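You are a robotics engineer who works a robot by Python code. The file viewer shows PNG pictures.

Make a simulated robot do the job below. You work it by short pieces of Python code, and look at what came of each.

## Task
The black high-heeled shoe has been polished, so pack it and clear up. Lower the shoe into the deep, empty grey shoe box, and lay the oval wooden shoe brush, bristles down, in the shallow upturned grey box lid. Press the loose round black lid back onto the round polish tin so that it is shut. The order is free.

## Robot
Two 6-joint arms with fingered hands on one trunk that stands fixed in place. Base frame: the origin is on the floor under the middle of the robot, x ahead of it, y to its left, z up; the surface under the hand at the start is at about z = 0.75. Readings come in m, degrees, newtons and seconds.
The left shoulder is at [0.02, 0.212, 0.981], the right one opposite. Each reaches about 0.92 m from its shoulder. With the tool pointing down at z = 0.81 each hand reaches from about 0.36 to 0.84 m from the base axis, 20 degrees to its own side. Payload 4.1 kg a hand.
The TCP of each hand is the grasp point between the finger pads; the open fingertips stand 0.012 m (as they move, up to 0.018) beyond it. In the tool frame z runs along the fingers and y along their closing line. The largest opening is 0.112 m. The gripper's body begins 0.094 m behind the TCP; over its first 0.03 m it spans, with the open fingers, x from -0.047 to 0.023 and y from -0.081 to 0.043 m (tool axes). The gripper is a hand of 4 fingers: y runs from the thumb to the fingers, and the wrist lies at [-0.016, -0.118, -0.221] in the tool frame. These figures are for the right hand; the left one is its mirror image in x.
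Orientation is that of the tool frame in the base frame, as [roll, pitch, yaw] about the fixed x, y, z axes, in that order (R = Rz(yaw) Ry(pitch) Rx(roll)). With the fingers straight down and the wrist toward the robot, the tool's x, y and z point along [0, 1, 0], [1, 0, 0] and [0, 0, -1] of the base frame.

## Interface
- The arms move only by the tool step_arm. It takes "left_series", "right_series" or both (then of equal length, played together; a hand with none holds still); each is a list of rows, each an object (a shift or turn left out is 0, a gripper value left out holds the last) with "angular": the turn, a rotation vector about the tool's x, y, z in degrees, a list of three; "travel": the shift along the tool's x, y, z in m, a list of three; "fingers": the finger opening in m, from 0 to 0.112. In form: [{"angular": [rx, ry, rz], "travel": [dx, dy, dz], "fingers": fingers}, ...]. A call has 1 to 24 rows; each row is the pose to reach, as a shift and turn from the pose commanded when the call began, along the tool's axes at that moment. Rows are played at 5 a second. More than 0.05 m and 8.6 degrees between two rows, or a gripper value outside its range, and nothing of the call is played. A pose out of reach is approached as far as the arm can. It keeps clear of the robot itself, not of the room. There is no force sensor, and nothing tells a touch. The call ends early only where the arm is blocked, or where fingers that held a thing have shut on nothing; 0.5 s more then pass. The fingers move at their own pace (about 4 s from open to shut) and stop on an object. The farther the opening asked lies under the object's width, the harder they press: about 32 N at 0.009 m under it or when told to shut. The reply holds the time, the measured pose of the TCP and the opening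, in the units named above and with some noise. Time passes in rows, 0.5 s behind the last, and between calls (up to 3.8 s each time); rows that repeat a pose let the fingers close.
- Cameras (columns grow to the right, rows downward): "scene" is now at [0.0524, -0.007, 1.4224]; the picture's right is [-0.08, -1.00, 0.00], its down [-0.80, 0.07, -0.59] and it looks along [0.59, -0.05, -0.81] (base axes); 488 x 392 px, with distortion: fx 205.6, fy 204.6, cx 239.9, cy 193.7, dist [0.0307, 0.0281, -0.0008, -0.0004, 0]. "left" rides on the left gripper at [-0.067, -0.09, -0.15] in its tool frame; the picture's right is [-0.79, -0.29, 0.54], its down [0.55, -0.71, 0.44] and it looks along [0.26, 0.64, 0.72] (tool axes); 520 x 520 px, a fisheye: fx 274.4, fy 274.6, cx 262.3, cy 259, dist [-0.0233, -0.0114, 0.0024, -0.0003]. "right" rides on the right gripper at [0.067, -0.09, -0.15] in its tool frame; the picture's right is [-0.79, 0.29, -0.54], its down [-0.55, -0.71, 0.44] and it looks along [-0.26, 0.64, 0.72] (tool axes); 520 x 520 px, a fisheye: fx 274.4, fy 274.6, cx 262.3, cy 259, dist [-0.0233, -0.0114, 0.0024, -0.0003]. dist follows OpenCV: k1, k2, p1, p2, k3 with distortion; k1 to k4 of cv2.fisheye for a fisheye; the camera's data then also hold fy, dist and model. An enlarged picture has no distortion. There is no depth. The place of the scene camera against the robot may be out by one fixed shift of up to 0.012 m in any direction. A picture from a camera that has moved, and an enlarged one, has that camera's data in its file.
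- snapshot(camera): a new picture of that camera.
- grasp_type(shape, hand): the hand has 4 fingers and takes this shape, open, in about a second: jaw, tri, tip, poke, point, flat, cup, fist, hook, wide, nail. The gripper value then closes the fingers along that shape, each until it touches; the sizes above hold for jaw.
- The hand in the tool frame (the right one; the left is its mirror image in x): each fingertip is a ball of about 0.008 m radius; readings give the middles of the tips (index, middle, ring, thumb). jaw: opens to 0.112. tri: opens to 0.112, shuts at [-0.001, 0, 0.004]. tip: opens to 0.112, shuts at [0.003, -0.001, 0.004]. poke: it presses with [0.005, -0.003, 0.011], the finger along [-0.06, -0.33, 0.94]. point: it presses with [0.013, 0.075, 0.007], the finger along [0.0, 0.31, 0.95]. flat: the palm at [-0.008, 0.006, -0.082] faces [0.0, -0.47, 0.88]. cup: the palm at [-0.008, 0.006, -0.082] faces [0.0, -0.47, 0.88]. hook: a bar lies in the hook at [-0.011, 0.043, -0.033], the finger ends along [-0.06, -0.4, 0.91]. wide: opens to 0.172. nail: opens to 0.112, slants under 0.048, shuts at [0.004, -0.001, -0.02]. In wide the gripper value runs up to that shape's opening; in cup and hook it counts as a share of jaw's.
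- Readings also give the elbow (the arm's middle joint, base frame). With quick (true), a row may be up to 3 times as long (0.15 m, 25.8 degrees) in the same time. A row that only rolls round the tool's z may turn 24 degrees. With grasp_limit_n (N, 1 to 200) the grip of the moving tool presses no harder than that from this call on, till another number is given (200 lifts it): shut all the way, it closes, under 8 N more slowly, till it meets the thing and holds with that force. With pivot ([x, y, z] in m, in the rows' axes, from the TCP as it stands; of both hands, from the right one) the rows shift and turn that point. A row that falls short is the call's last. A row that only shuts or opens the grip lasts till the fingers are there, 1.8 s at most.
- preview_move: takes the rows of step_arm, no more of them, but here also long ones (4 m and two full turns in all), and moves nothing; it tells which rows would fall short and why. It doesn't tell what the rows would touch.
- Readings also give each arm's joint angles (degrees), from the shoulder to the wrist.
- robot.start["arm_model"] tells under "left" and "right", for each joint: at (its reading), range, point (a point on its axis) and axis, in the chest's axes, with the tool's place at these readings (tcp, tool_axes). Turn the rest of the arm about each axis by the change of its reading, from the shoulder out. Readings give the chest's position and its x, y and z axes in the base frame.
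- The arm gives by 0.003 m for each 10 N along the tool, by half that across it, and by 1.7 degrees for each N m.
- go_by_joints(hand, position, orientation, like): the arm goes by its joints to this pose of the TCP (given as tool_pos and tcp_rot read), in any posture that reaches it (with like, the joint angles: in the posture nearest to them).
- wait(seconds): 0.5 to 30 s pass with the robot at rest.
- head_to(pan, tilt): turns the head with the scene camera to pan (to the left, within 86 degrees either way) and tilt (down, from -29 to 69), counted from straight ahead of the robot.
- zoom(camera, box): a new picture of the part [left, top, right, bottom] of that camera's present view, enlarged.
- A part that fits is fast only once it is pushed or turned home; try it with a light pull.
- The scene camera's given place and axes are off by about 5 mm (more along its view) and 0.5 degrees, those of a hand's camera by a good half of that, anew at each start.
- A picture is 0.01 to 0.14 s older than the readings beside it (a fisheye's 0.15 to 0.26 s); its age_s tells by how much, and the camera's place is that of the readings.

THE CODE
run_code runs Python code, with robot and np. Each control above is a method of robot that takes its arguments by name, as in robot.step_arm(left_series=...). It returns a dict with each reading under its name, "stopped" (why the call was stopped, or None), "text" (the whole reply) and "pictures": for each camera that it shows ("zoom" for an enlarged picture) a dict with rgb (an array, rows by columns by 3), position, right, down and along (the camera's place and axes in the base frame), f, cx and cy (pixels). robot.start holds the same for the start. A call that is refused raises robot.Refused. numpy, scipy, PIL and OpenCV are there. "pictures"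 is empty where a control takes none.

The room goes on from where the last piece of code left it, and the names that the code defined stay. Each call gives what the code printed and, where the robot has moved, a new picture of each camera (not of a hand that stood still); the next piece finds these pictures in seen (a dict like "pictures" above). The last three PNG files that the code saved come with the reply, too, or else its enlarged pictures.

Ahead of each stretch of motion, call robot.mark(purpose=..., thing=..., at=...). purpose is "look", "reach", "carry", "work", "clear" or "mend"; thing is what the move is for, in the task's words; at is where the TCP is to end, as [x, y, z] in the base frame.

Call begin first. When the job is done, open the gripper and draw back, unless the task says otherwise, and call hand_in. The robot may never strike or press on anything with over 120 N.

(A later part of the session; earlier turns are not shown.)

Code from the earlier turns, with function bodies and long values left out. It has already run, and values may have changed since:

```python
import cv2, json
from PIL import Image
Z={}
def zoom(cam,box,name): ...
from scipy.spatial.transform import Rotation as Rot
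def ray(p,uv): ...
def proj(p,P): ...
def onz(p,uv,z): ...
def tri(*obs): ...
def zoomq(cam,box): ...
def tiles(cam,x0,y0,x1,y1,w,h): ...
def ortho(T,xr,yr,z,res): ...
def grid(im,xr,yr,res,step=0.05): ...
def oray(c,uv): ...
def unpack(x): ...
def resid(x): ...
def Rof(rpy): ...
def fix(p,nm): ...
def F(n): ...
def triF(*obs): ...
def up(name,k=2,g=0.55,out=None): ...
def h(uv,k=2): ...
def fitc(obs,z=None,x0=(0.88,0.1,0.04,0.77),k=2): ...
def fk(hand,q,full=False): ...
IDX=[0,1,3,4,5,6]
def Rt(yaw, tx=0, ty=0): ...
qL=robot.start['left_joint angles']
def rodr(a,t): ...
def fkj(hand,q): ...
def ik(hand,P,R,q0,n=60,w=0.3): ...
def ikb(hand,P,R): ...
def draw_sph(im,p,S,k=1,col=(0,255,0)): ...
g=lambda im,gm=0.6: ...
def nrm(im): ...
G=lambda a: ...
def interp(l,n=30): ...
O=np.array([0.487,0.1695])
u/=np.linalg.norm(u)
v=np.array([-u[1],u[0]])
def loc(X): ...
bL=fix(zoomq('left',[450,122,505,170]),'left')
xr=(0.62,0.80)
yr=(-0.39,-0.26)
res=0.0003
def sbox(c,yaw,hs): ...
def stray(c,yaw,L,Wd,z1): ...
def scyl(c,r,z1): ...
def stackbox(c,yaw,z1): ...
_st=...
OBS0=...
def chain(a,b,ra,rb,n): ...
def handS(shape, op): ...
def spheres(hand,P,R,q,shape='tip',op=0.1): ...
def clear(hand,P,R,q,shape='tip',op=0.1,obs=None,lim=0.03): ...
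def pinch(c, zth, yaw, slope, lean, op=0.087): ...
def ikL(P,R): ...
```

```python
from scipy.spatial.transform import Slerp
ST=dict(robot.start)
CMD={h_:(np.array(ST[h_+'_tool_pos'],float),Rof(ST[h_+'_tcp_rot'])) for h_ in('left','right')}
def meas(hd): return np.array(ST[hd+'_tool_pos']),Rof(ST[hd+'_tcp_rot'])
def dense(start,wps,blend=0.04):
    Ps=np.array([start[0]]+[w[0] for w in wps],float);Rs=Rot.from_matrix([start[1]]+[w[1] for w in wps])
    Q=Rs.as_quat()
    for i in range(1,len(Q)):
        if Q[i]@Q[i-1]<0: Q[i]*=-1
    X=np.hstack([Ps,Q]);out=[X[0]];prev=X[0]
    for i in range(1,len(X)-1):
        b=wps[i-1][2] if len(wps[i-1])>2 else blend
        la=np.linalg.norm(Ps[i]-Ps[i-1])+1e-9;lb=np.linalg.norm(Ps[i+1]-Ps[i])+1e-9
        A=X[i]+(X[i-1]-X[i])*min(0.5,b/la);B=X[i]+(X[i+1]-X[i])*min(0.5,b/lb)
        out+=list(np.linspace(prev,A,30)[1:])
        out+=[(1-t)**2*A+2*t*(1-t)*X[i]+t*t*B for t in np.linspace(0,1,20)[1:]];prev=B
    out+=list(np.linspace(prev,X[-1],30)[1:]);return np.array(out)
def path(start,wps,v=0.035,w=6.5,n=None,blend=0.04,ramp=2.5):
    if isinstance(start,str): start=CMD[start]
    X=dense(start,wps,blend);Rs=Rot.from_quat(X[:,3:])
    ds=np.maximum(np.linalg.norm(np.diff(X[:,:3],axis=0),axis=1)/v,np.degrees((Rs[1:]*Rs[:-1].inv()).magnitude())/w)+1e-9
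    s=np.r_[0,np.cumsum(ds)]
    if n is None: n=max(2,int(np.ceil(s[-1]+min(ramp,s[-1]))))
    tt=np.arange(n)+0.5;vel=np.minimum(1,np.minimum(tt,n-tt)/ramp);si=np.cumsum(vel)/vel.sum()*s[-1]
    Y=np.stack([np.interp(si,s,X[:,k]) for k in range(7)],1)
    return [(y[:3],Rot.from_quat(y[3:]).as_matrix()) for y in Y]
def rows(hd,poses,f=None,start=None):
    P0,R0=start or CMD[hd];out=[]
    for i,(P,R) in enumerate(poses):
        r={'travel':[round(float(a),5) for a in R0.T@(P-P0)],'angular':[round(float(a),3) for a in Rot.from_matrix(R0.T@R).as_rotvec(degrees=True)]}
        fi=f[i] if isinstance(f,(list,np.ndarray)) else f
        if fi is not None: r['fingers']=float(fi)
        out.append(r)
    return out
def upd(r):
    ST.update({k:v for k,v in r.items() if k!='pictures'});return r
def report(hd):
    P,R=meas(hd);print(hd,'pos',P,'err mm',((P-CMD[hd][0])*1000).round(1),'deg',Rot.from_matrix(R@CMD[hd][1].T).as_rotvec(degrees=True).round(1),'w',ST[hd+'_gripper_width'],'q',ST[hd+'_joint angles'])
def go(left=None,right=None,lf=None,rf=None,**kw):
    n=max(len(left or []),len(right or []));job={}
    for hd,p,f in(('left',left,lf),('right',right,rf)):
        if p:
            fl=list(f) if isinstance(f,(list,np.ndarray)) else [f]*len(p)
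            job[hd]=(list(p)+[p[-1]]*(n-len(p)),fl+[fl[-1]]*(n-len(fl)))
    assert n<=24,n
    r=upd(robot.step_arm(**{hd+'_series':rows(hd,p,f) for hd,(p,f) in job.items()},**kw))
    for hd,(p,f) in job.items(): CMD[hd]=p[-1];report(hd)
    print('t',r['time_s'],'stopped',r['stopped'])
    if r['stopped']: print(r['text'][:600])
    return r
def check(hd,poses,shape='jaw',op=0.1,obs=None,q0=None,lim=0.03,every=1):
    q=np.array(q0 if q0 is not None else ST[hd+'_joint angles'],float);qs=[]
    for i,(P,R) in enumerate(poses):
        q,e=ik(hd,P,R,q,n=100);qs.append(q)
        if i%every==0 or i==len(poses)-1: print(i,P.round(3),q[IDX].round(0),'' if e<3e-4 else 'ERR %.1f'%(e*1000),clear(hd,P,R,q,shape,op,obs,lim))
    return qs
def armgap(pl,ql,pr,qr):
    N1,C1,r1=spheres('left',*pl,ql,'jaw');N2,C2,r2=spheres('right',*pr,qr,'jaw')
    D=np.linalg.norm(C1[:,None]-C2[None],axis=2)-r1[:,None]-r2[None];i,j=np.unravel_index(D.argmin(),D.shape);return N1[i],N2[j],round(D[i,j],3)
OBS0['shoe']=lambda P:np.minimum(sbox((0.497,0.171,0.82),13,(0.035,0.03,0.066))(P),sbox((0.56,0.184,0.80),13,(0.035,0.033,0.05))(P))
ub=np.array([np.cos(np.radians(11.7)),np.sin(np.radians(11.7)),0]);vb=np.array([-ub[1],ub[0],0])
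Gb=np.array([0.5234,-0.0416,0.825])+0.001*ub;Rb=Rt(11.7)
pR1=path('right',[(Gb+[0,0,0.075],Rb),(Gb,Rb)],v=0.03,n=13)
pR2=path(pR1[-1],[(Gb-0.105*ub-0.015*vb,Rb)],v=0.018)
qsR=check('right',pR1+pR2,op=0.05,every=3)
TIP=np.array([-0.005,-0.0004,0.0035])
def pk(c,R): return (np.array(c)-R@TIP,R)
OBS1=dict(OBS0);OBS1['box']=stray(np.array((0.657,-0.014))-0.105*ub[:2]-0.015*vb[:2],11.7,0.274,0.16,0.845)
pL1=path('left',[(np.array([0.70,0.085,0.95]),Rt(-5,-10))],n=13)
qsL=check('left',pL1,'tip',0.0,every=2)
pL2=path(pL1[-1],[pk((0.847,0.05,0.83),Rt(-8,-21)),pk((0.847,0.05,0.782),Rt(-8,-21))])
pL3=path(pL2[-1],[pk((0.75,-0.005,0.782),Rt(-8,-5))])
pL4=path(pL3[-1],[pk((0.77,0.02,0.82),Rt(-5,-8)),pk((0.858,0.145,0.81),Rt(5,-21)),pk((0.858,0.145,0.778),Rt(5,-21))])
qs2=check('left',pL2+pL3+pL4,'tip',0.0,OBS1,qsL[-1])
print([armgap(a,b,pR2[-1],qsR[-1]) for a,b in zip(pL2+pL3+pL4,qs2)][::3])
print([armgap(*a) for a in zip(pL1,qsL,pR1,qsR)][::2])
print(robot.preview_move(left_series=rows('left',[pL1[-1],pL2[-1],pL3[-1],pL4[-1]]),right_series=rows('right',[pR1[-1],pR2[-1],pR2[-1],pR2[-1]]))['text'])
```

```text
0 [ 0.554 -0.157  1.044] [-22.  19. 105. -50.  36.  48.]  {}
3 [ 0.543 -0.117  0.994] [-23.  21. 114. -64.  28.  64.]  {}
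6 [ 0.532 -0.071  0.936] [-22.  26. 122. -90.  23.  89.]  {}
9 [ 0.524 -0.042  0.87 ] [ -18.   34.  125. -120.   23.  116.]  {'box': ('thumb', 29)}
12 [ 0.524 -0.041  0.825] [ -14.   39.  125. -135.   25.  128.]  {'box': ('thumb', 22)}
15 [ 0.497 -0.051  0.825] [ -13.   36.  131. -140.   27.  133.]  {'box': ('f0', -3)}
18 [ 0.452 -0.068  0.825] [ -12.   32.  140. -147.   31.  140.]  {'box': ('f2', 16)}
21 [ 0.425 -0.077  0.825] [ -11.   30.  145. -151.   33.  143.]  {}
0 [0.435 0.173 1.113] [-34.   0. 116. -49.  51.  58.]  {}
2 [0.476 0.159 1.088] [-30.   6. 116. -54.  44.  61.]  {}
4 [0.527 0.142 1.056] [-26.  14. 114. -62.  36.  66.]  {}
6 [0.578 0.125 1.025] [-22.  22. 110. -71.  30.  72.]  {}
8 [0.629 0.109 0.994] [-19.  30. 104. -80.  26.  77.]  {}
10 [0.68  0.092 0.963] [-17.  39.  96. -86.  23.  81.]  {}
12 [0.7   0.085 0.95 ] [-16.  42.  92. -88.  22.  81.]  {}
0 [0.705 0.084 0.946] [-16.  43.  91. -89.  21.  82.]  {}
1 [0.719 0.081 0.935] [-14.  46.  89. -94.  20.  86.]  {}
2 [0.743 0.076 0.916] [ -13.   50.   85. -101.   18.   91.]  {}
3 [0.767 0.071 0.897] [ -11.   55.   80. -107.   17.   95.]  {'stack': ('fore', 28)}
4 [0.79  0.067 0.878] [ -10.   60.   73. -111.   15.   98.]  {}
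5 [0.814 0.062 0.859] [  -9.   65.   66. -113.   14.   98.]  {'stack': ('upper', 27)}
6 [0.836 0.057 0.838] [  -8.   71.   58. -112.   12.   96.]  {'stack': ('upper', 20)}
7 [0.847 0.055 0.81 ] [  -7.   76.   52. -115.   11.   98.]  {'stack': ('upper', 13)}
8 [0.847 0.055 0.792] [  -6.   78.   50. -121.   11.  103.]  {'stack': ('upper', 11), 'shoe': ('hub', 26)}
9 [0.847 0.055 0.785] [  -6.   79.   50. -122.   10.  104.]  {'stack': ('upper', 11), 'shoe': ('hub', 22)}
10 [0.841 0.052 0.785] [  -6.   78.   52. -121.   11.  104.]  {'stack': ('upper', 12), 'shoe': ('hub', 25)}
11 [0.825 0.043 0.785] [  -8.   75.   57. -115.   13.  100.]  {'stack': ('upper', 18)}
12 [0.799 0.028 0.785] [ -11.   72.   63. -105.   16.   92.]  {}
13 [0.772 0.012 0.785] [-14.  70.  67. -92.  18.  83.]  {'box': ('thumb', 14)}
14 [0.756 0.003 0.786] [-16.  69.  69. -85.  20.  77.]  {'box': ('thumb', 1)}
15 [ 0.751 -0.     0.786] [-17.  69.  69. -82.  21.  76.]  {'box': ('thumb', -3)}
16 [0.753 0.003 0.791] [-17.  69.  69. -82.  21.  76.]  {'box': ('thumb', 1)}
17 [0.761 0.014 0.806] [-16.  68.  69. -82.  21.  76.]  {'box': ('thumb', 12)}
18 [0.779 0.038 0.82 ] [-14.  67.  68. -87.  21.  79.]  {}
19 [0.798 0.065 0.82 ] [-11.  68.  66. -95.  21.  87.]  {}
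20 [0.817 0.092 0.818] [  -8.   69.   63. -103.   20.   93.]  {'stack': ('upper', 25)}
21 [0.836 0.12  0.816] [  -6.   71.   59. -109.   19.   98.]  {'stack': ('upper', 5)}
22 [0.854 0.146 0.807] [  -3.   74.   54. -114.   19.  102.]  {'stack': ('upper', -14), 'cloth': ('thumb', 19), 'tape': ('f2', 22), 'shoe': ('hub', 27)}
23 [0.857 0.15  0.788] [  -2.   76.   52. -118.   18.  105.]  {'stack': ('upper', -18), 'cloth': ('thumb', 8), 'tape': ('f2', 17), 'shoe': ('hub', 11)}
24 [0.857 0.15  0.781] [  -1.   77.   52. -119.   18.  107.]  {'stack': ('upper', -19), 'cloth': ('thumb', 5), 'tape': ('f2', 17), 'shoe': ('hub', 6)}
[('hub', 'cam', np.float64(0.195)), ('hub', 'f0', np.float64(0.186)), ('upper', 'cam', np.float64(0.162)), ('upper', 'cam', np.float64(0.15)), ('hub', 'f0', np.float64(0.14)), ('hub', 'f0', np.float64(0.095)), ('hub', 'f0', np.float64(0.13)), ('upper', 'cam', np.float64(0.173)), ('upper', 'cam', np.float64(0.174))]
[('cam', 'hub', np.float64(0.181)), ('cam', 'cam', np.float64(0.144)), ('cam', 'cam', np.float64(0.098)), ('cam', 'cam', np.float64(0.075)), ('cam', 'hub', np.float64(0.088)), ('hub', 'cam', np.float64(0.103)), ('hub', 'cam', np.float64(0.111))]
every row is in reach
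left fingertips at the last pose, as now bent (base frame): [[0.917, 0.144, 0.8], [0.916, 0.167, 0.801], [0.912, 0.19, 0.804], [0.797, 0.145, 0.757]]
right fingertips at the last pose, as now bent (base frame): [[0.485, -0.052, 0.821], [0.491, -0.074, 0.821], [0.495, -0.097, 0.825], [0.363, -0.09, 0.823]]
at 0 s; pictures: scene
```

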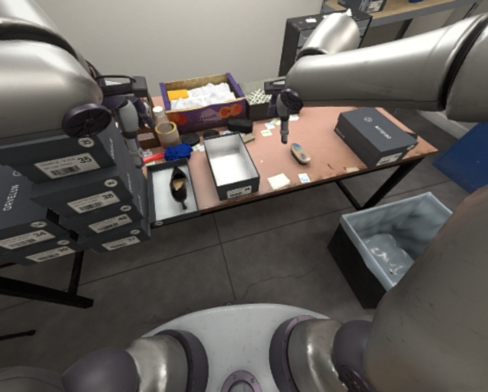

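```python
Gb=np.array([0.673,-0.0924,0.825])+0.001*vb;Rb=Rt(101.7)
SH=-0.12*ub-0.025*vb
OBS1['box']=stray(np.array((0.657,-0.014))+SH[:2],11.7,0.274,0.16,0.845)
pR1=path('right',[(Gb+[0,0,0.075],Rb),(Gb,Rb)],v=0.03,w=7.5)
pR2=path(pR1[-1],[(Gb+SH,Rb)],v=0.018)
qsR=check('right',pR1+pR2,op=0.05,every=3)
Gs=np.array([*(O+0.056*u-0.003*v),0.827]);Rs_=Rt(103)
pp=path(pR1[-1],[(Gb+[0,0,0.1],Rb),(Gs+[0,0,0.12],Rs_),(Gs,Rs_)])
q2=check('right',pp,q0=qsR[len(pR1)-1],every=3)
print([armgap(CMD['left'],qL,a,b) for a,b in zip(pp,q2)][::3])
pp=path(pR1[-1],[(Gb+[0,0,0.1],Rb),(np.array([0.717,-0.33,0.9]),Rs_),(np.array([0.717,-0.33,0.778]),Rs_)])
q2=check('right',pp,q0=qsR[len(pR1)-1],every=3)
for y in(0.0,0.03,0.06,0.09,0.11):
    for tx in(0,-4):
        best=None
        for yaw in(-15,-5,5):
            for x in np.arange(0.76,0.85,0.005):
                q=ikL(np.array([x,y,0.768]),Rt(yaw,tx))
                if q is not None and q[3]>40 and (best is None or x>best[0]): best=(round(x,3),yaw,q.round(0),clear('left',np.array([x,y,0.768]),Rt(yaw,tx),q,'tri',0.11,OBS1))
        print(y,tx,best)
for c in((0.847,0.05,0.782),(0.858,0.145,0.778),(0.866,0.138,0.778)):
    L=[]
    for yaw in range(-20,41,10):
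        for tx in range(-35,-9,5):
            for ty in(-10,0,10,20):
                P,R=pk(c,Rt(yaw,tx,ty));q=ikL(P,R)
                if q is None or q[3]<40 or q[5]<10: continue
                cl=clear('left',P,R,q,'tip',0.0,{k:v_ for k,v_ in OBS1.items() if k!='cloth'},0.05);L.append((min([a[1] for a in cl.values()]+[50]),yaw,tx,ty,q.round(0),cl))
    print(c)
    for l in sorted(L,key=lambda t:-t[0])[:5]: print('  ',*l)
```

```text
0 [ 0.556 -0.159  1.045] [-22.  19. 104. -48.  36.  45.]  {}
3 [ 0.58  -0.145  1.015] [-18.  25.  95. -25.  32.   7.]  {}
6 [ 0.605 -0.13   0.984] [-14.  34.  77.   2.  42. -36.]  {}
9 [ 0.63  -0.116  0.954] [-11.  47.  55.  13.  62. -63.]  {}
12 [ 0.655 -0.101  0.921] [-10.  71.   9.  16.  95. -77.] ERR 8.0 {}
15 [ 0.673 -0.091  0.848] [ -8.  77.   9.  17.  94. -91.] ERR 31.3 {'box': ('thumb', 23)}
18 [ 0.67  -0.093  0.825] [ -8.  79.   9.  17.  93. -92.] ERR 27.0 {'box': ('thumb', 24)}
21 [ 0.631 -0.109  0.825] [ -6.  74.  21.  17.  91. -94.]  {'box': ('f2', 16)}
24 [ 0.587 -0.129  0.825] [  -5.   59.   53.   18.   74. -101.]  {'box': ('f2', 6)}
27 [ 0.56  -0.14   0.825] [  -4.   54.   64.   18.   69. -103.]  {'box': ('f0', -5)}
0 [ 0.673 -0.091  0.832] [ -8.  79.   9.  17.  93. -92.] ERR 29.8 {}
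3 [ 0.668 -0.082  0.917] [-11.  72.   9.  17.  97. -87.] ERR 37.7 {}
6 [0.626 0.006 0.933] [-19.  73.   9.  18.  97. -79.] ERR 15.6 {}
9 [0.582 0.097 0.94 ] [-28.  75.   9.  18.  94. -72.] ERR 2.0 {}
12 [0.543 0.178 0.921] [-35.  84.   2.  18.  95. -65.] ERR 22.8 {}
15 [0.542 0.179 0.834] [-32.  92.   2.  18.  91. -69.] ERR 47.8 {'shoe': ('f0', -3)}
16 [0.542 0.179 0.827] [-32.  93.   2.  18.  91. -69.] ERR 48.7 {'shoe': ('f0', -3)}
[('f0', 'fore', np.float64(0.294)), ('cam', 'upper', np.float64(0.262)), ('f0', 'f0', np.float64(0.182)), ('f0', 'palm', np.float64(0.102)), ('f0', 'hub', np.float64(0.038)), ('f0', 'hub', np.float64(0.046))]
0 [ 0.673 -0.091  0.832] [ -8.  79.   9.  17.  93. -92.] ERR 29.8 {}
3 [ 0.675 -0.105  0.917] [ -9.  72.   9.  17.  98. -89.] ERR 43.2 {}
6 [ 0.694 -0.206  0.913] [ -2.  69.  10.  16. 100. -97.] ERR 63.9 {}
9 [ 0.713 -0.307  0.9  ] [   6.   68.   10.   14.  100. -105.] ERR 93.1 {}
12 [ 0.717 -0.33   0.806] [  10.   74.   10.   13.   95. -111.] ERR 91.1 {}
14 [ 0.717 -0.33   0.778] [  10.   76.   10.   13.   93. -112.] ERR 89.9 {}
0.0 0 (np.float64(0.765), -5, array([-19.,  79.,   0.,  45., -49.,  33.,  44.]), {'box': ('thumb', 22)})
0.0 -4 (np.float64(0.785), -5, array([-19.,  81.,   0.,  42., -53.,  30.,  47.]), {})
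0.03 0 (np.float64(0.775), -5, array([-17.,  79.,   0.,  42., -45.,  33.,  38.]), {})
0.03 -4 (np.float64(0.79), -5, array([-16.,  79.,   0.,  45., -53.,  28.,  46.]), {})
0.06 0 (np.float64(0.78), -5, array([-15.,  78.,   0.,  43., -44.,  32.,  35.]), {})
0.06 -4 (np.float64(0.8), 5, array([-15.,  81.,   0.,  41., -58.,  34.,  55.]), {})
0.09 0 (np.float64(0.785), -5, array([-12.,  77.,   0.,  43., -41.,  32.,  30.]), {'cloth': ('f2', 27)})
0.09 -4 (np.float64(0.805), 5, array([-13.,  80.,   0.,  42., -57.,  32.,  53.]), {'cloth': ('f2', 29)})
0.11 0 (np.float64(0.79), 5, array([-12.,  77.,   0.,  43., -50.,  35.,  46.]), {'cloth': ('f2', 14)})
0.11 -4 (np.float64(0.805), -5, array([-10.,  78.,   0.,  41., -43.,  28.,  30.]), {'cloth': ('thumb', 14)})
(0.847, 0.05, 0.782)
   29 0 -20 0 [  -9.   80.    0.   50. -109.   20.   98.] {'stack': ('upper', 34), 'box': ('hub', 29), 'shoe': ('fore', 39)}
   26 10 -15 -10 [-11.  81.   0.  44. -86.  21.  88.] {'stack': ('upper', 47), 'box': ('hub', 26)}
   24 -10 -20 10 [  -9.   80.    0.   49. -110.   19.   88.] {'stack': ('upper', 38), 'box': ('cam', 24), 'shoe': ('fore', 42)}
   23 10 -20 -10 [  -8.   78.    0.   53. -118.   20.  118.] {'stack': ('upper', 23), 'box': ('hub', 39), 'shoe': ('fore', 30)}
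   16 0 -25 0 [  -7.   78.    0.   54. -134.   21.  121.] {'stack': ('upper', 16), 'box': ('cam', 24), 'shoe': ('hub', 22)}
(0.858, 0.145, 0.778)
   24 0 -20 20 [  -8.   84.    0.   41. -103.   33.   78.] {'stack': ('upper', 35), 'box': ('hub', 24), 'tape': ('f2', 34), 'crate': ('f0', 48), 'shoe': ('fore', 26)}
   22 20 -20 0 [ -7.  83.   0.  42. -97.  34.  96.] {'stack': ('upper', 30), 'box': ('hub', 32), 'tape': ('f2', 22), 'bottle': ('f2', 37), 'crate': ('f0', 43), 'shoe': ('fore', 31)}
   16 10 -25 10 [  -6.   81.    0.   49. -116.   35.  103.] {'stack': ('upper', 18), 'box': ('hub', 41), 'tape': ('f2', 29), 'bottle': ('f2', 45), 'crate': ('f0', 49), 'shoe': ('fore', 16)}
   16 30 -20 -10 [  -6.   80.    0.   48. -105.   34.  115.] {'stack': ('upper', 18), 'box': ('hub', 43), 'tape': ('f2', 16), 'bottle': ('f2', 29), 'crate': ('f0', 45), 'shoe': ('fore', 23)}
   15 20 -25 0 [  -6.   80.    0.   50. -116.   36.  113.] {'stack': ('upper', 15), 'box': ('fore', 45), 'tape': ('f2', 25), 'bottle': ('f2', 41), 'crate': ('f0', 48), 'shoe': ('fore', 15)}
(0.866, 0.138, 0.778)
   19 0 -20 10 [ -6.  82.   0.  41. -99.  24.  79.] {'stack': ('upper', 19), 'box': ('hub', 47), 'tape': ('f2', 32), 'bottle': ('f2', 49), 'crate': ('f0', 41), 'shoe': ('fore', 27)}
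   17 10 -25 10 [  -7.   85.    0.   41. -110.   34.   96.] {'stack': ('upper', 33), 'box': ('hub', 24), 'tape': ('f2', 35), 'crate': ('f0', 43), 'shoe': ('fore', 17)}
   17 20 -25 0 [  -7.   84.    0.   43. -110.   35.  107.] {'stack': ('upper', 29), 'box': ('hub', 28), 'tape': ('f2', 30), 'bottle': ('f2', 47), 'crate': ('f0', 42), 'shoe': ('fore', 17)}
   14 10 -20 0 [  -5.   81.    0.   43. -100.   24.   91.] {'stack': ('upper', 14), 'tape': ('f2', 25), 'bottle': ('palm', 41), 'crate': ('f0', 38), 'shoe': ('fore', 26)}
   13 -10 -20 20 [  -5.   82.    0.   44. -110.   23.   78.] {'stack': ('upper', 13), 'box': ('cam', 32), 'tape': ('f2', 40), 'crate': ('f0', 47), 'shoe': ('hub', 21)}
at 0 s; pictures: none, as the robot has not moved
```

```python
def ikall(hand,P,R):
    sols=[]
    for q5 in(-140,-70,0,70,140):
        for q7 in(-120,0,120):
            q,e=ik(hand,np.array(P),R,[-10,50,0,90,q5,40,q7],n=35)
            if e<3e-4 and q[3]>30 and not any(np.abs(q-s).max()<3 for s in sols): sols.append(q)
    return sols
OBS2={k:v_ for k,v_ in OBS0.items() if k!='shoe'}
Gs=np.array([*(O+0.045*u-0.003*v),0.834]);Gs2=np.array([0.657,-0.014,0.834])-0.052*ub
for hd,yaw,opts in(('right',103,[(0,-20),(0,-30),(-10,-10),(-10,-20),(-15,-10),(-20,0),(-10,-30)]),('left',103,[(0,0),(0,-15),(0,-30),(10,-15)]),('left',-77,[(0,30),(15,20),(20,0),(25,20),(0,55)])):
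    for tx,ty in opts:
        print(hd,yaw,tx,ty)
        for nm,P in(('pick',Gs),('up',Gs+[0,0,0.12]),('place',Gs2)):
            R=Rt(yaw,tx,ty);print('    ',nm,[(q[IDX].round(0).tolist(),clear(hd,P,R,q,'tri',0.07,OBS2)) for q in ikall(hd,P,R) if q[5]>0])
```

```text
right 103 0 -20
     pick [([-35.0, 59.0, 75.0, 25.0, 30.0, -96.0], {})]
     up [([-39.0, 51.0, 68.0, 16.0, 43.0, -82.0], {})]
     place [([-14.0, 53.0, 71.0, 26.0, 46.0, -114.0], {'box': ('f1', 22)})]
right 103 0 -30
     pick [([-36.0, 56.0, 84.0, 37.0, 17.0, -113.0], {})]
     up [([-40.0, 46.0, 80.0, 18.0, 28.0, -90.0], {})]
     place [([-13.0, 49.0, 81.0, 36.0, 34.0, -131.0], {'box': ('thumb', 22)})]
right 103 -10 -10
     pick [([-29.0, 63.0, 64.0, 36.0, 46.0, -99.0], {'boxlid': ('thumb', 29)})]
     up [([-33.0, 56.0, 56.0, 29.0, 57.0, -86.0], {})]
     place [([-10.0, 61.0, 54.0, 31.0, 65.0, -109.0], {'box': ('thumb', 18)})]
right 103 -10 -20
     pick [([-30.0, 59.0, 75.0, 45.0, 33.0, -115.0], {'boxlid': ('thumb', 29)})]
     up [([-34.0, 50.0, 70.0, 32.0, 42.0, -96.0], {})]
     place [([-9.0, 55.0, 68.0, 37.0, 52.0, -122.0], {'box': ('thumb', 18)})]
right 103 -15 -10
     pick [([-27.0, 63.0, 64.0, 43.0, 48.0, -106.0], {'boxlid': ('thumb', 26)})]
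     up [([-31.0, 55.0, 58.0, 35.0, 57.0, -91.0], {})]
     place [([-7.0, 62.0, 52.0, 36.0, 68.0, -111.0], {'box': ('thumb', 15)})]
right 103 -20 0
     pick [([-24.0, 70.0, 49.0, 43.0, 63.0, -97.0], {'boxlid': ('thumb', 23)})]
     up [([-28.0, 63.0, 42.0, 39.0, 72.0, -84.0], {})]
     place []
right 103 -10 -30
     pick [([-29.0, 56.0, 83.0, 63.0, 24.0, -139.0], {'boxlid': ('thumb', 29)})]
     up [([-35.0, 46.0, 80.0, 40.0, 29.0, -110.0], {})]
     place [([-8.0, 51.0, 78.0, 48.0, 42.0, -140.0], {'box': ('thumb', 17)})]
left 103 0 0
     pick [([-23.0, 52.0, 92.0, -46.0, 79.0, 155.0], {})]
     up [([-27.0, 45.0, 82.0, -43.0, 94.0, 145.0], {})]
     place []
left 103 0 -15
     pick []
     up [([-29.0, 39.0, 99.0, -52.0, 82.0, 164.0], {})]
     place [([-38.0, 81.0, 42.0, -46.0, 97.0, 157.0], {'box': ('f1', 21)})]
left 103 0 -30
     pick [([-25.0, 47.0, 120.0, -75.0, 68.0, -157.0], {})]
     up []
     place []
left 103 10 -15
     pick []
     up [([-27.0, 34.0, 102.0, -49.0, 74.0, 162.0], {})]
     place [([-37.0, 71.0, 59.0, -42.0, 82.0, 163.0], {'box': ('f1', 13)})]
left -77 0 30
     pick [([1.0, 32.0, 109.0, 62.0, 16.0, -151.0], {'stack': ('wrist', -50)})]
     up [([-9.0, 19.0, 108.0, 23.0, 21.0, -104.0], {'stack': ('wrist', -32)})]
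     place []
left -77 15 20
     pick [([-11.0, 33.0, 113.0, -17.0, 14.0, -63.0], {'stack': ('hub', -8), 'boxlid': ('f0', 21)})]
     up [([-16.0, 24.0, 102.0, -10.0, 35.0, -66.0], {'stack': ('hub', 17)})]
     place [([-28.0, 54.0, 85.0, -24.0, 25.0, -41.0], {'box': ('f1', 10)})]
left -77 20 0
     pick [([-10.0, 42.0, 89.0, -6.0, 46.0, -63.0], {'stack': ('hub', 20), 'boxlid': ('f0', 22)})]
     up [([-15.0, 36.0, 77.0, -5.0, 64.0, -61.0], {})]
     place [([-26.0, 68.0, 47.0, -5.0, 63.0, -49.0], {'box': ('f1', 5)})]
left -77 25 20
     pick [([-13.0, 35.0, 116.0, -47.0, 19.0, -34.0], {'boxlid': ('f0', 17)})]
     up [([-20.0, 26.0, 102.0, -25.0, 40.0, -53.0], {})]
     place [([-31.0, 58.0, 78.0, -31.0, 37.0, -36.0], {'box': ('f1', 1)})]
left -77 0 55
     pick [([16.0, 36.0, 129.0, 137.0, 42.0, 104.0], {'stack': ('hub', -26), 'boxlid': ('f0', 28)})]
     up [([5.0, 17.0, 121.0, 118.0, 22.0, 137.0], {'stack': ('hub', -8)})]
     place []
at 0 s; pictures: none, as the robot has not moved
```

```python
for yaw0,tx,ty in((104,0,-25),(104,0,-35),(104,0,-45),(94,0,-25),(84,0,-20),(-76,0,25),(-76,0,35),(14,0,0)):
    R=Rt(yaw0,tx,ty);P=np.array([0.717,-0.33,0.778])
    print(yaw0,tx,ty,'pick',[(q[IDX].round(0).tolist(),clear('right',P,R,q,'tri',0.07,OBS2)) for q in ikall('right',P,R) if q[5]>0])
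    for yaw in ((103,75,50) if yaw0>50 else (-30,0) if yaw0<0 else (12,25)):
        R=Rt(yaw,tx,ty);P=np.array([0.55,0.205,0.78])
        print('     place',yaw,[(q[IDX].round(0).tolist(),clear('right',P,R,q,'tri',0.07,OBS2)) for q in ikall('right',P,R) if q[5]>0])
```

```text
104 0 -25 pick []
     place 103 [([-35.0, 67.0, 71.0, 30.0, 23.0, -105.0], {'boxlid': ('thumb', 15)})]
     place 75 [([-29.0, 64.0, 92.0, -160.0, 8.0, 100.0], {'boxlid': ('thumb', 23)})]
     place 50 [([-39.0, 66.0, 95.0, -118.0, 29.0, 87.0], {'stack': ('cam', 25)})]
104 0 -35 pick []
     place 103 [([-34.0, 65.0, 78.0, 53.0, 13.0, -134.0], {'boxlid': ('thumb', 15)})]
     place 75 [([-32.0, 65.0, 98.0, -159.0, 22.0, 95.0], {'boxlid': ('thumb', 23)})]
     place 50 [([-42.0, 69.0, 96.0, -119.0, 39.0, 86.0], {'stack': ('hub', 14)})]
104 0 -45 pick []
     place 103 [([-27.0, 64.0, 84.0, 112.0, 14.0, 155.0], {'boxlid': ('thumb', 14)})]
     place 75 [([-34.0, 66.0, 102.0, -159.0, 36.0, 92.0], {'stack': ('f0', 29), 'boxlid': ('thumb', 23)})]
     place 50 [([-45.0, 72.0, 96.0, -120.0, 49.0, 84.0], {'stack': ('hub', 7), 'boxlid': ('f0', 28)})]
94 0 -25 pick []
     place 103 [([-35.0, 67.0, 71.0, 30.0, 23.0, -105.0], {'boxlid': ('thumb', 15)})]
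     place 75 [([-29.0, 64.0, 92.0, -160.0, 8.0, 100.0], {'boxlid': ('thumb', 23)})]
     place 50 [([-39.0, 66.0, 95.0, -118.0, 29.0, 87.0], {'stack': ('cam', 25)})]
84 0 -20 pick []
     place 103 [([-35.0, 68.0, 66.0, 26.0, 30.0, -97.0], {'boxlid': ('thumb', 16)})]
     place 75 [([-28.0, 65.0, 87.0, -163.0, 0.0, 104.0], {'boxlid': ('thumb', 23)})]
     place 50 [([-37.0, 66.0, 95.0, -117.0, 23.0, 87.0], {})]
-76 0 25 pick [([5.0, 55.0, 91.0, -103.0, 44.0, 163.0], {})]
     place -30 []
     place 0 [([-29.0, 63.0, 100.0, -143.0, 23.0, 172.0], {'boxlid': ('f2', 15)})]
-76 0 35 pick []
     place -30 [([-38.0, 66.0, 106.0, -126.0, 45.0, -166.0], {'stack': ('cam', 22), 'boxlid': ('f1', 10)})]
     place 0 []
14 0 0 pick [([8.0, 57.0, 61.0, -7.0, 25.0, -23.0], {})]
     place 12 [([-41.0, 67.0, 92.0, -93.0, 30.0, 109.0], {'stack': ('cam', -7)})]
     place 25 [([-37.0, 65.0, 93.0, -102.0, 21.0, 104.0], {'stack': ('cam', 15)})]
at 0 s; pictures: none, as the robot has not moved
```

```python
for tx,ty in((0,5),(0,10),(0,15),(0,20)):
    R=Rt(-76,tx,ty);P=np.array([0.717,-0.33,0.778])
    print(tx,ty,[(q[IDX].round(0).tolist()) for q in ikall('right',P,R) if q[5]>0])
Gb=np.array([0.5397,-0.1198,0.822])+0.075*ub+0.001*vb;Rb=Rt(101.7,0,-18)
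SH=-0.115*ub-0.025*vb
OBS1['box']=stray(np.array((0.657,-0.014))+SH[:2],11.7,0.274,0.16,0.845)
pR1=path('right',[(Gb+[-0.012,0,0.07],Rt(95,0,-18)),(Gb,Rb)],v=0.03,w=7.8)
pR2=path(pR1[-1],[(Gb+SH,Rb)],v=0.018)
qsR=check('right',pR1+pR2,op=0.05,every=3)
pL1=path('left',[(np.array([0.70,0.10,0.96]),Rt(0,-10))],n=len(pR1))
qsL=check('left',pL1,'tip',0.0,every=3,lim=0.05)
print([armgap(*a) for a in zip(pL1,qsL,pR1,qsR)][::2])
print(robot.preview_move(left_series=rows('left',pL1),right_series=rows('right',pR1))['text'])
```

```text
0 5 [[-2.0, 66.0, 63.0, -69.0, 60.0, 119.0]]
0 10 [[-0.0, 62.0, 72.0, -75.0, 55.0, 129.0]]
0 15 [[1.0, 59.0, 80.0, -83.0, 50.0, 140.0]]
0 20 [[3.0, 57.0, 86.0, -93.0, 46.0, 151.0]]
0 [ 0.555 -0.159  1.045] [-22.  19. 104. -49.  36.  46.]  {}
3 [ 0.565 -0.147  1.011] [-19.  21. 106. -40.  24.  20.]  {}
6 [ 0.576 -0.134  0.976] [-16.  26.  98.  -7.  23. -32.]  {}
9 [ 0.586 -0.121  0.94 ] [-12.  33.  88.  15.  33. -75.]  {}
12 [ 0.598 -0.108  0.897] [ -10.   41.   77.   22.   46. -102.]  {}
15 [ 0.612 -0.104  0.828] [  -6.   52.   70.   24.   51. -116.]  {'box': ('thumb', 23)}
18 [ 0.602 -0.109  0.822] [  -6.   51.   73.   25.   50. -119.]  {'box': ('f2', 23)}
21 [ 0.559 -0.128  0.822] [  -4.   44.   85.   28.   45. -124.]  {'box': ('f0', -11)}
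24 [ 0.517 -0.146  0.822] [  -2.   39.   95.   30.   42. -129.]  {'box': ('f2', -10)}
26 [ 0.505 -0.151  0.822] [  -2.   38.   98.   31.   41. -130.]  {'box': ('f2', -2)}
0 [0.434 0.173 1.114] [-34.   0. 116. -49.  52.  58.]  {'stack': ('f2', 42)}
3 [0.482 0.16  1.086] [-30.   7. 115. -55.  44.  62.]  {}
6 [0.538 0.145 1.054] [-25.  15. 113. -64.  36.  68.]  {}
9 [0.593 0.129 1.022] [-21.  24. 108. -73.  31.  75.]  {}
12 [0.648 0.114 0.99 ] [-18.  33. 101. -81.  28.  80.]  {}
15 [0.696 0.101 0.962] [-17.  41.  93. -86.  26.  82.]  {}
16 [0.7  0.1  0.96] [-16.  41.  92. -86.  26.  82.]  {}
[('cam', 'hub', np.float64(0.184)), ('cam', 'hub', np.float64(0.18)), ('cam', 'hub', np.float64(0.17)), ('cam', 'hub', np.float64(0.162)), ('cam', 'hub', np.float64(0.166)), ('cam', 'hub', np.float64(0.167)), ('thumb', 'f1', np.float64(0.153)), ('thumb', 'f2', np.float64(0.144)), ('cam', 'hub', np.float64(0.147))]
every row is in reach
left fingertips at the last pose, as now bent (base frame): [[0.762, 0.089, 0.967], [0.763, 0.112, 0.967], [0.762, 0.135, 0.971], [0.636, 0.101, 0.947]]
right fingertips at the last pose, as now bent (base frame): [[0.591, -0.043, 0.815], [0.613, -0.038, 0.822], [0.633, -0.034, 0.833], [0.628, -0.166, 0.82]]
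at 0 s; pictures: scene
```

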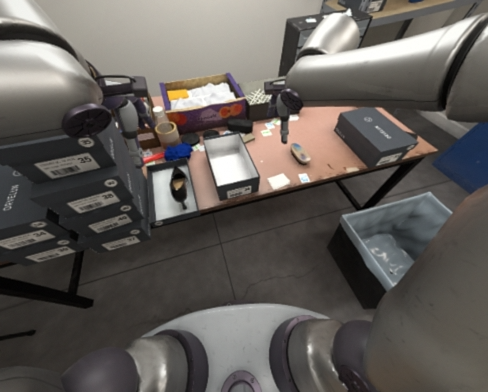

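```python
robot.mark(purpose='reach',thing='deep grey shoe box',at=Gb.tolist())
upd(robot.grasp_type(shape='poke',hand='left'));print(ST['left_fingertips'],ST['left_gripper_width'])
r=go(left=pL1,right=pR1,rf=0.035)
print(ST['left_fingertips'],ST['right_fingertips'],ST['left_elbow'])
```

```text
[[-0.0058, 0.0005, 0.003], [0.0113, -0.0141, -0.0319], [0.0266, -0.0181, -0.0369], [-0.0139, -0.0005, -0.0399]] 0.0003
left pos [0.6989 0.0999 0.9594] err mm [-1.1 -0.1 -0.6] deg [-0.   0.2  0.1] w 0.0003 q [-16.6, 41.5, 0.0, 91.8, -85.5, 25.9, 82.2]
right pos [ 0.6162 -0.1013  0.8222] err mm [3.3 2.3 0.2] deg [0.2 0.  0.1] w 0.0342 q [-6.0, 53.1, 0.0, 67.7, 24.6, 52.4, -117.1]
t 5.4 stopped None
[[-0.0061, -0.0011, 0.0032], [0.0117, -0.0161, -0.0354], [0.0268, -0.0206, -0.0458], [-0.0066, -0.0044, -0.0454]] [[0.0079, 0.0247, 0.0054], [-0.0111, 0.0247, 0.004], [-0.0306, 0.0256, 0.0013], [0.0002, -0.0262, 0.0037]] [0.2835, 0.2242, 1.2453]
at 5 s; pictures: scene, right, left
```

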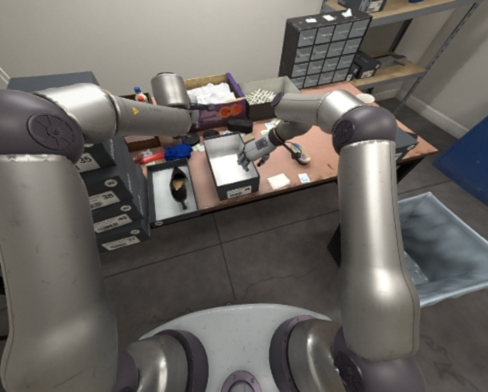

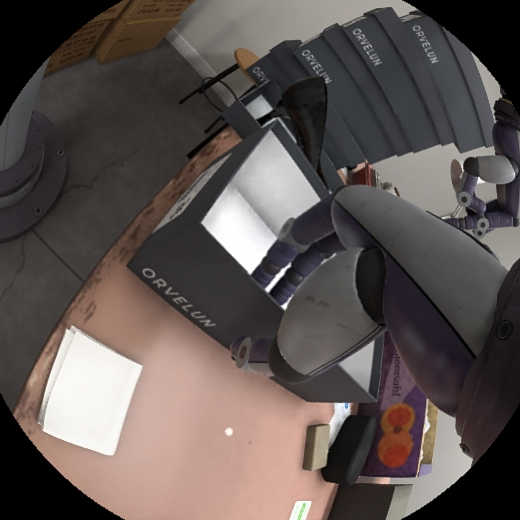

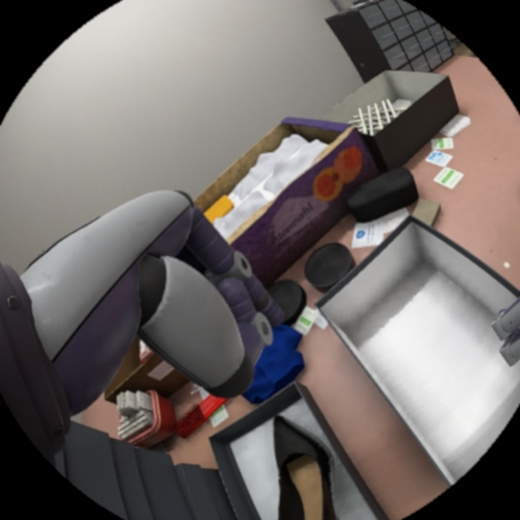

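```python
r=robot.snapshot(camera='scene');print(r.keys());print(r['text'][:400])
ps=fix(r['pictures']['scene'],'scene')
im=cv2.resize(ps['rgb'],None,fx=3,fy=3,interpolation=cv2.INTER_CUBIC)
for hd in('left','right'):
    pts=fkj(hd,ST[hd+'_joint angles'])[3];print(fkj(hd,ST[hd+'_joint angles'])[0])
    draw_sph(im,ps,[(pts[2],0.055),(pts[4],0.04),(pts[5],0.035)],3)
    draw_sph(im,ps,[(p_,0.003) for p_ in pts[1:]],3,(255,0,0))
zoom('left',[260,230,370,345],'l9');up('l9',2,0.6,'l9.png')
zoom('right',[200,230,340,390],'r6');up('r6',2,0.6,'r6.png')
Image.fromarray(im).save('a.png')
```

```text
dict_keys(['stopped', 'text', 'taken', 'pictures'])
taken
[0.6992 0.0994 0.9597]
[ 0.6168 -0.103   0.8216]
l9 {'position': array([0.5864, 0.0322, 1.092 ]), 'right': array([-0.1888, -0.7928, -0.5796]), 'down': array([-0.6264,  0.5517, -0.5507]), 'along': array([ 0.7563,  0.2591, -0.6008]), 'f': 1136.2, 'cx': 18.9, 'cy': 127.7, 'age_s': 0.231, 'rgb': (520, 520, 3)}
r6 {'position': array([ 0.5275, -0.2143,  0.9425]), 'right': array([0.516 , 0.3962, 0.7595]), 'down': array([ 0.7905, -0.5615, -0.2441]), 'along': array([ 0.3297,  0.7264, -0.6031]), 'f': 802.8, 'cx': 233.0, 'cy': 87.4, 'age_s': 0.18, 'rgb': (520, 520, 3)}
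at 5 s; pictures: l9.png, r6.png, a.png
```

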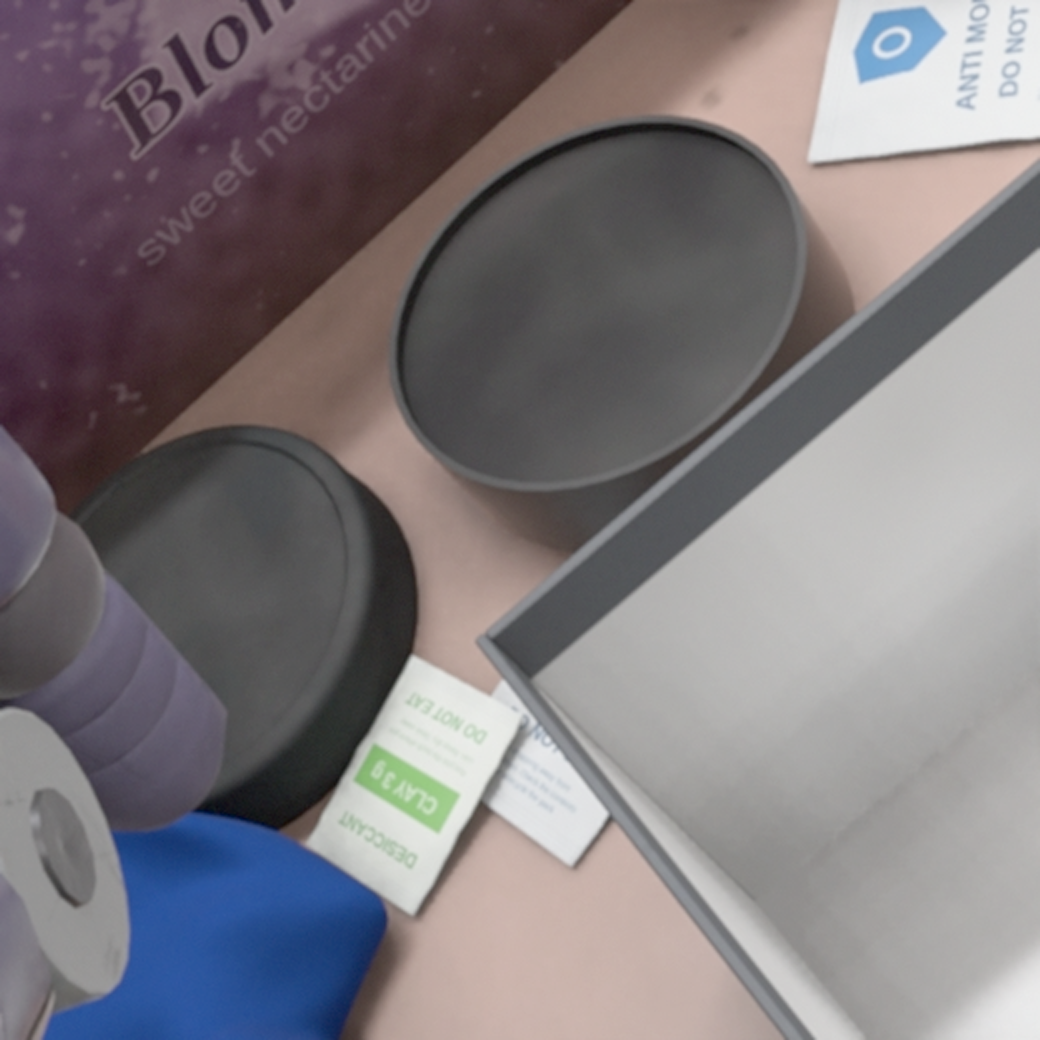

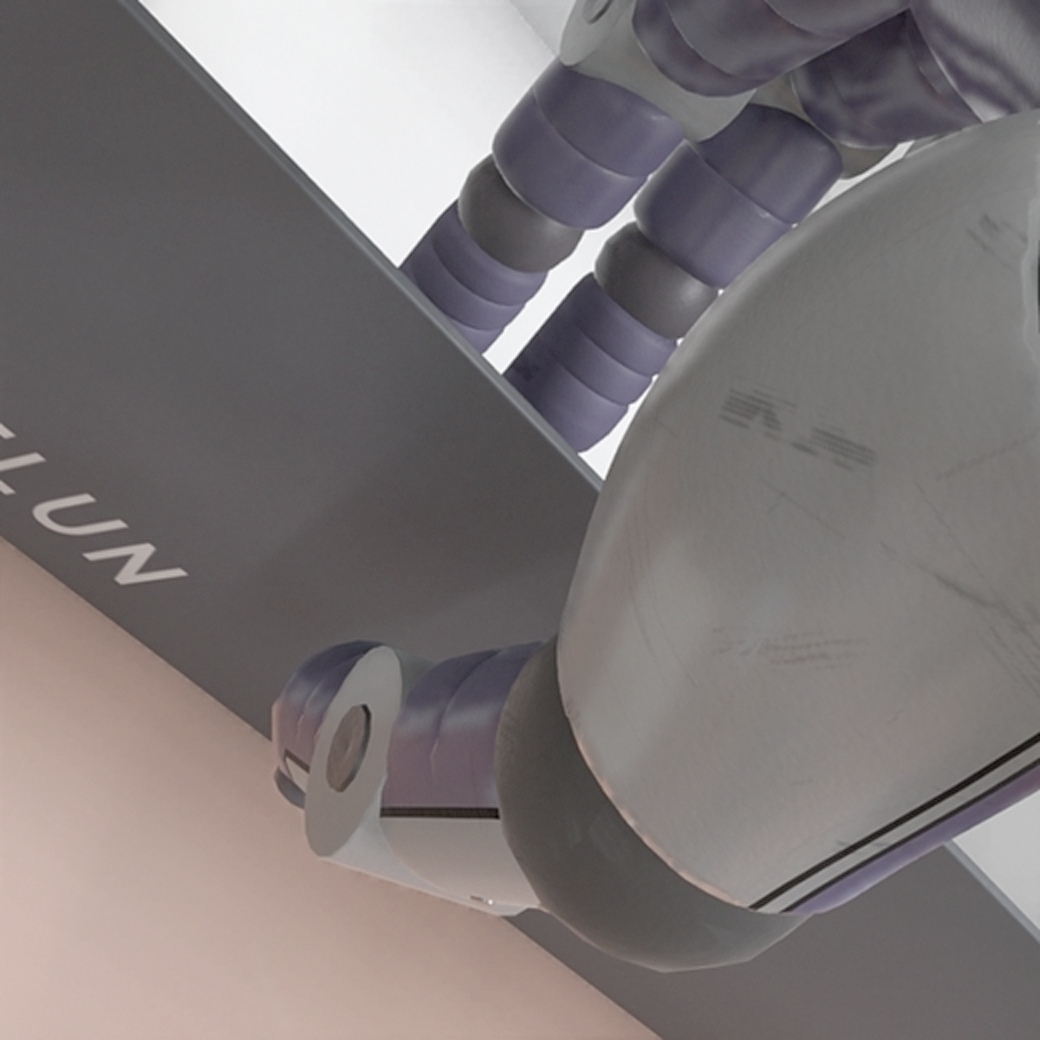

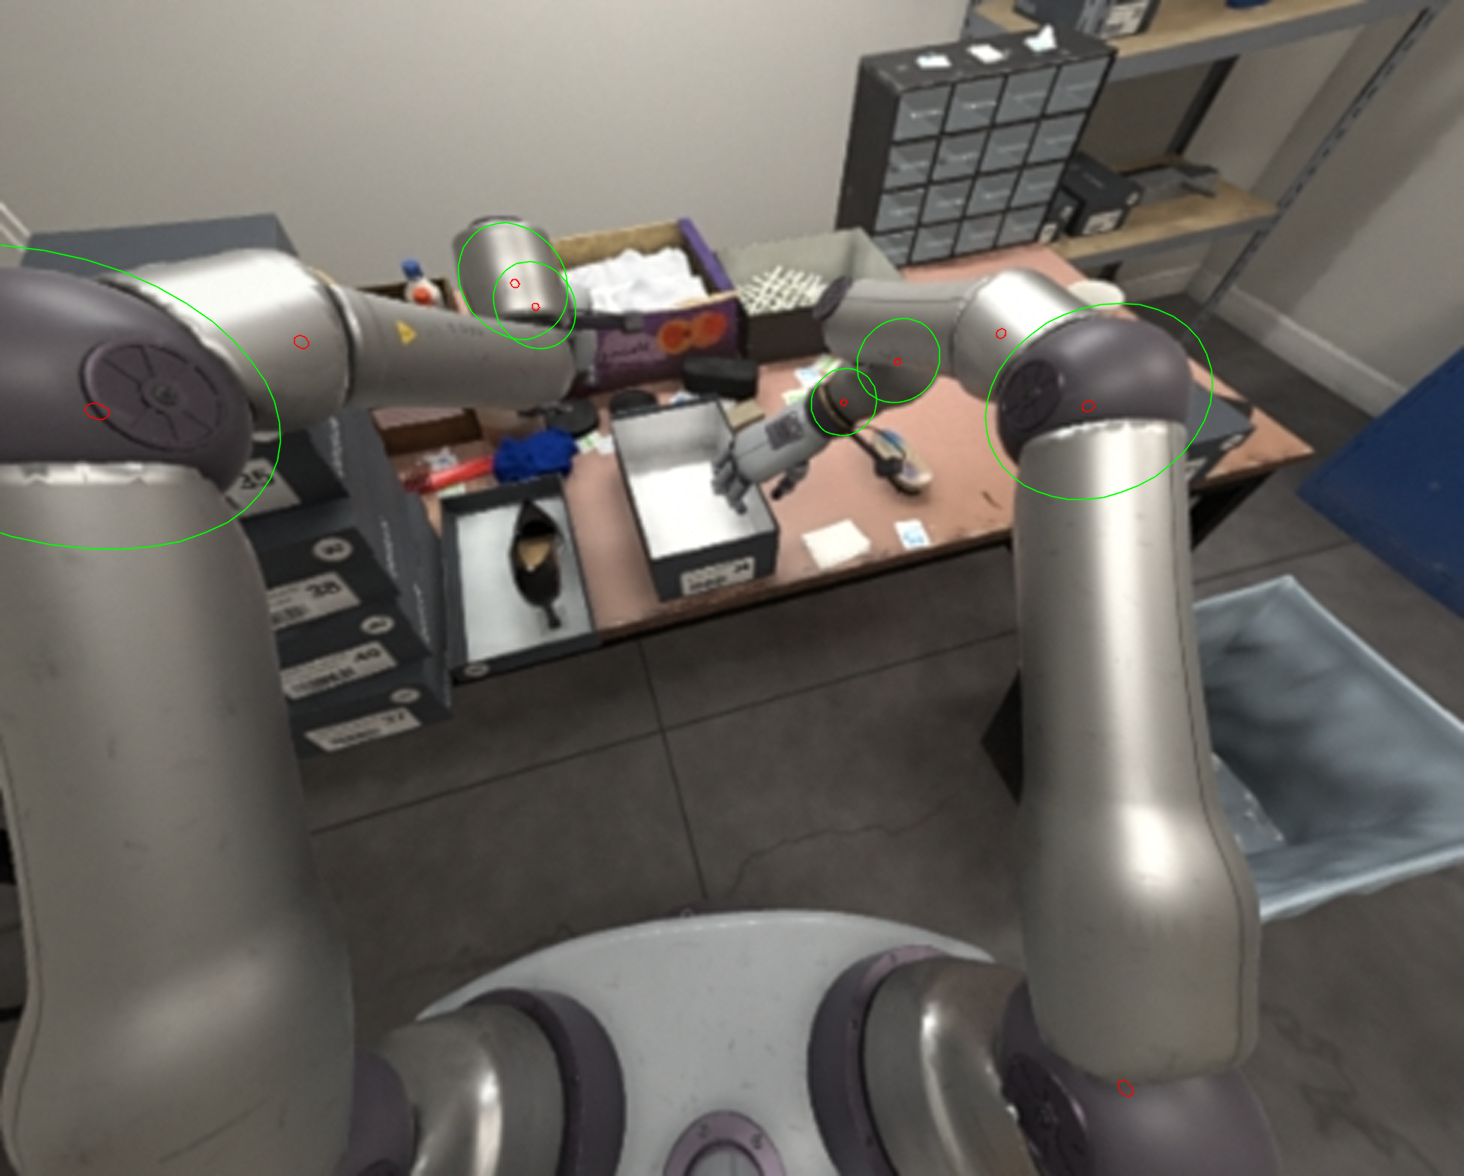

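```python
def tcp_from(p,hd):
    p0=robot.start['pictures'][hd];M0=np.stack([p0['right'],p0['down'],p0['along']],1);R0=Rof(robot.start[hd+'_tcp_rot']);P0=np.array(robot.start[hd+'_tool_pos'])
    M=np.stack([p['right'],p['down'],p['along']],1);R=M@M0.T@R0;return p['position']+R@R0.T@(P0-p0['position']),R
print(tcp_from(Z['r6'],'right')[0],CMD['right'][0],tcp_from(seen['right'],'right')[0],tcp_from(Z['l9'],'left')[0])
zoom('right',[200,380,370,500],'r7');up('r7',2,0.7,'r7.png')
zoom('right',[110,70,350,290],'r8');up('r8',2,0.6,'r8.png')
zoom('left',[400,140,520,290],'l10');up('l10',2,0.7,'l10.png')
```

```text
[ 0.6167 -0.1046  0.8216] [ 0.6129 -0.1036  0.822 ] [ 0.6167 -0.1046  0.8216] [0.7005 0.1004 0.9599]
r7 {'position': array([ 0.5275, -0.2143,  0.9425]), 'right': array([0.516 , 0.3962, 0.7595]), 'down': array([ 0.7905, -0.5615, -0.2441]), 'along': array([ 0.3297,  0.7264, -0.6031]), 'f': 539.4, 'cx': 181.7, 'cy': -246.4, 'age_s': 0.18, 'rgb': (520, 520, 3)}
r8 {'position': array([ 0.5275, -0.2143,  0.9425]), 'right': array([0.516 , 0.3962, 0.7595]), 'down': array([ 0.7905, -0.5615, -0.2441]), 'along': array([ 0.3297,  0.7264, -0.6031]), 'f': 428.3, 'cx': 344.0, 'cy': 445.7, 'age_s': 0.18, 'rgb': (520, 520, 3)}
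l10 {'position': array([0.5864, 0.0322, 1.092 ]), 'right': array([-0.1888, -0.7928, -0.5796]), 'down': array([-0.6264,  0.5517, -0.5507]), 'along': array([ 0.7563,  0.2591, -0.6008]), 'f': 460.9, 'cx': -256.5, 'cy': 398.2, 'age_s': 0.231, 'rgb': (520, 520, 3)}
at 5 s; pictures: r7.png, r8.png, l10.png
```

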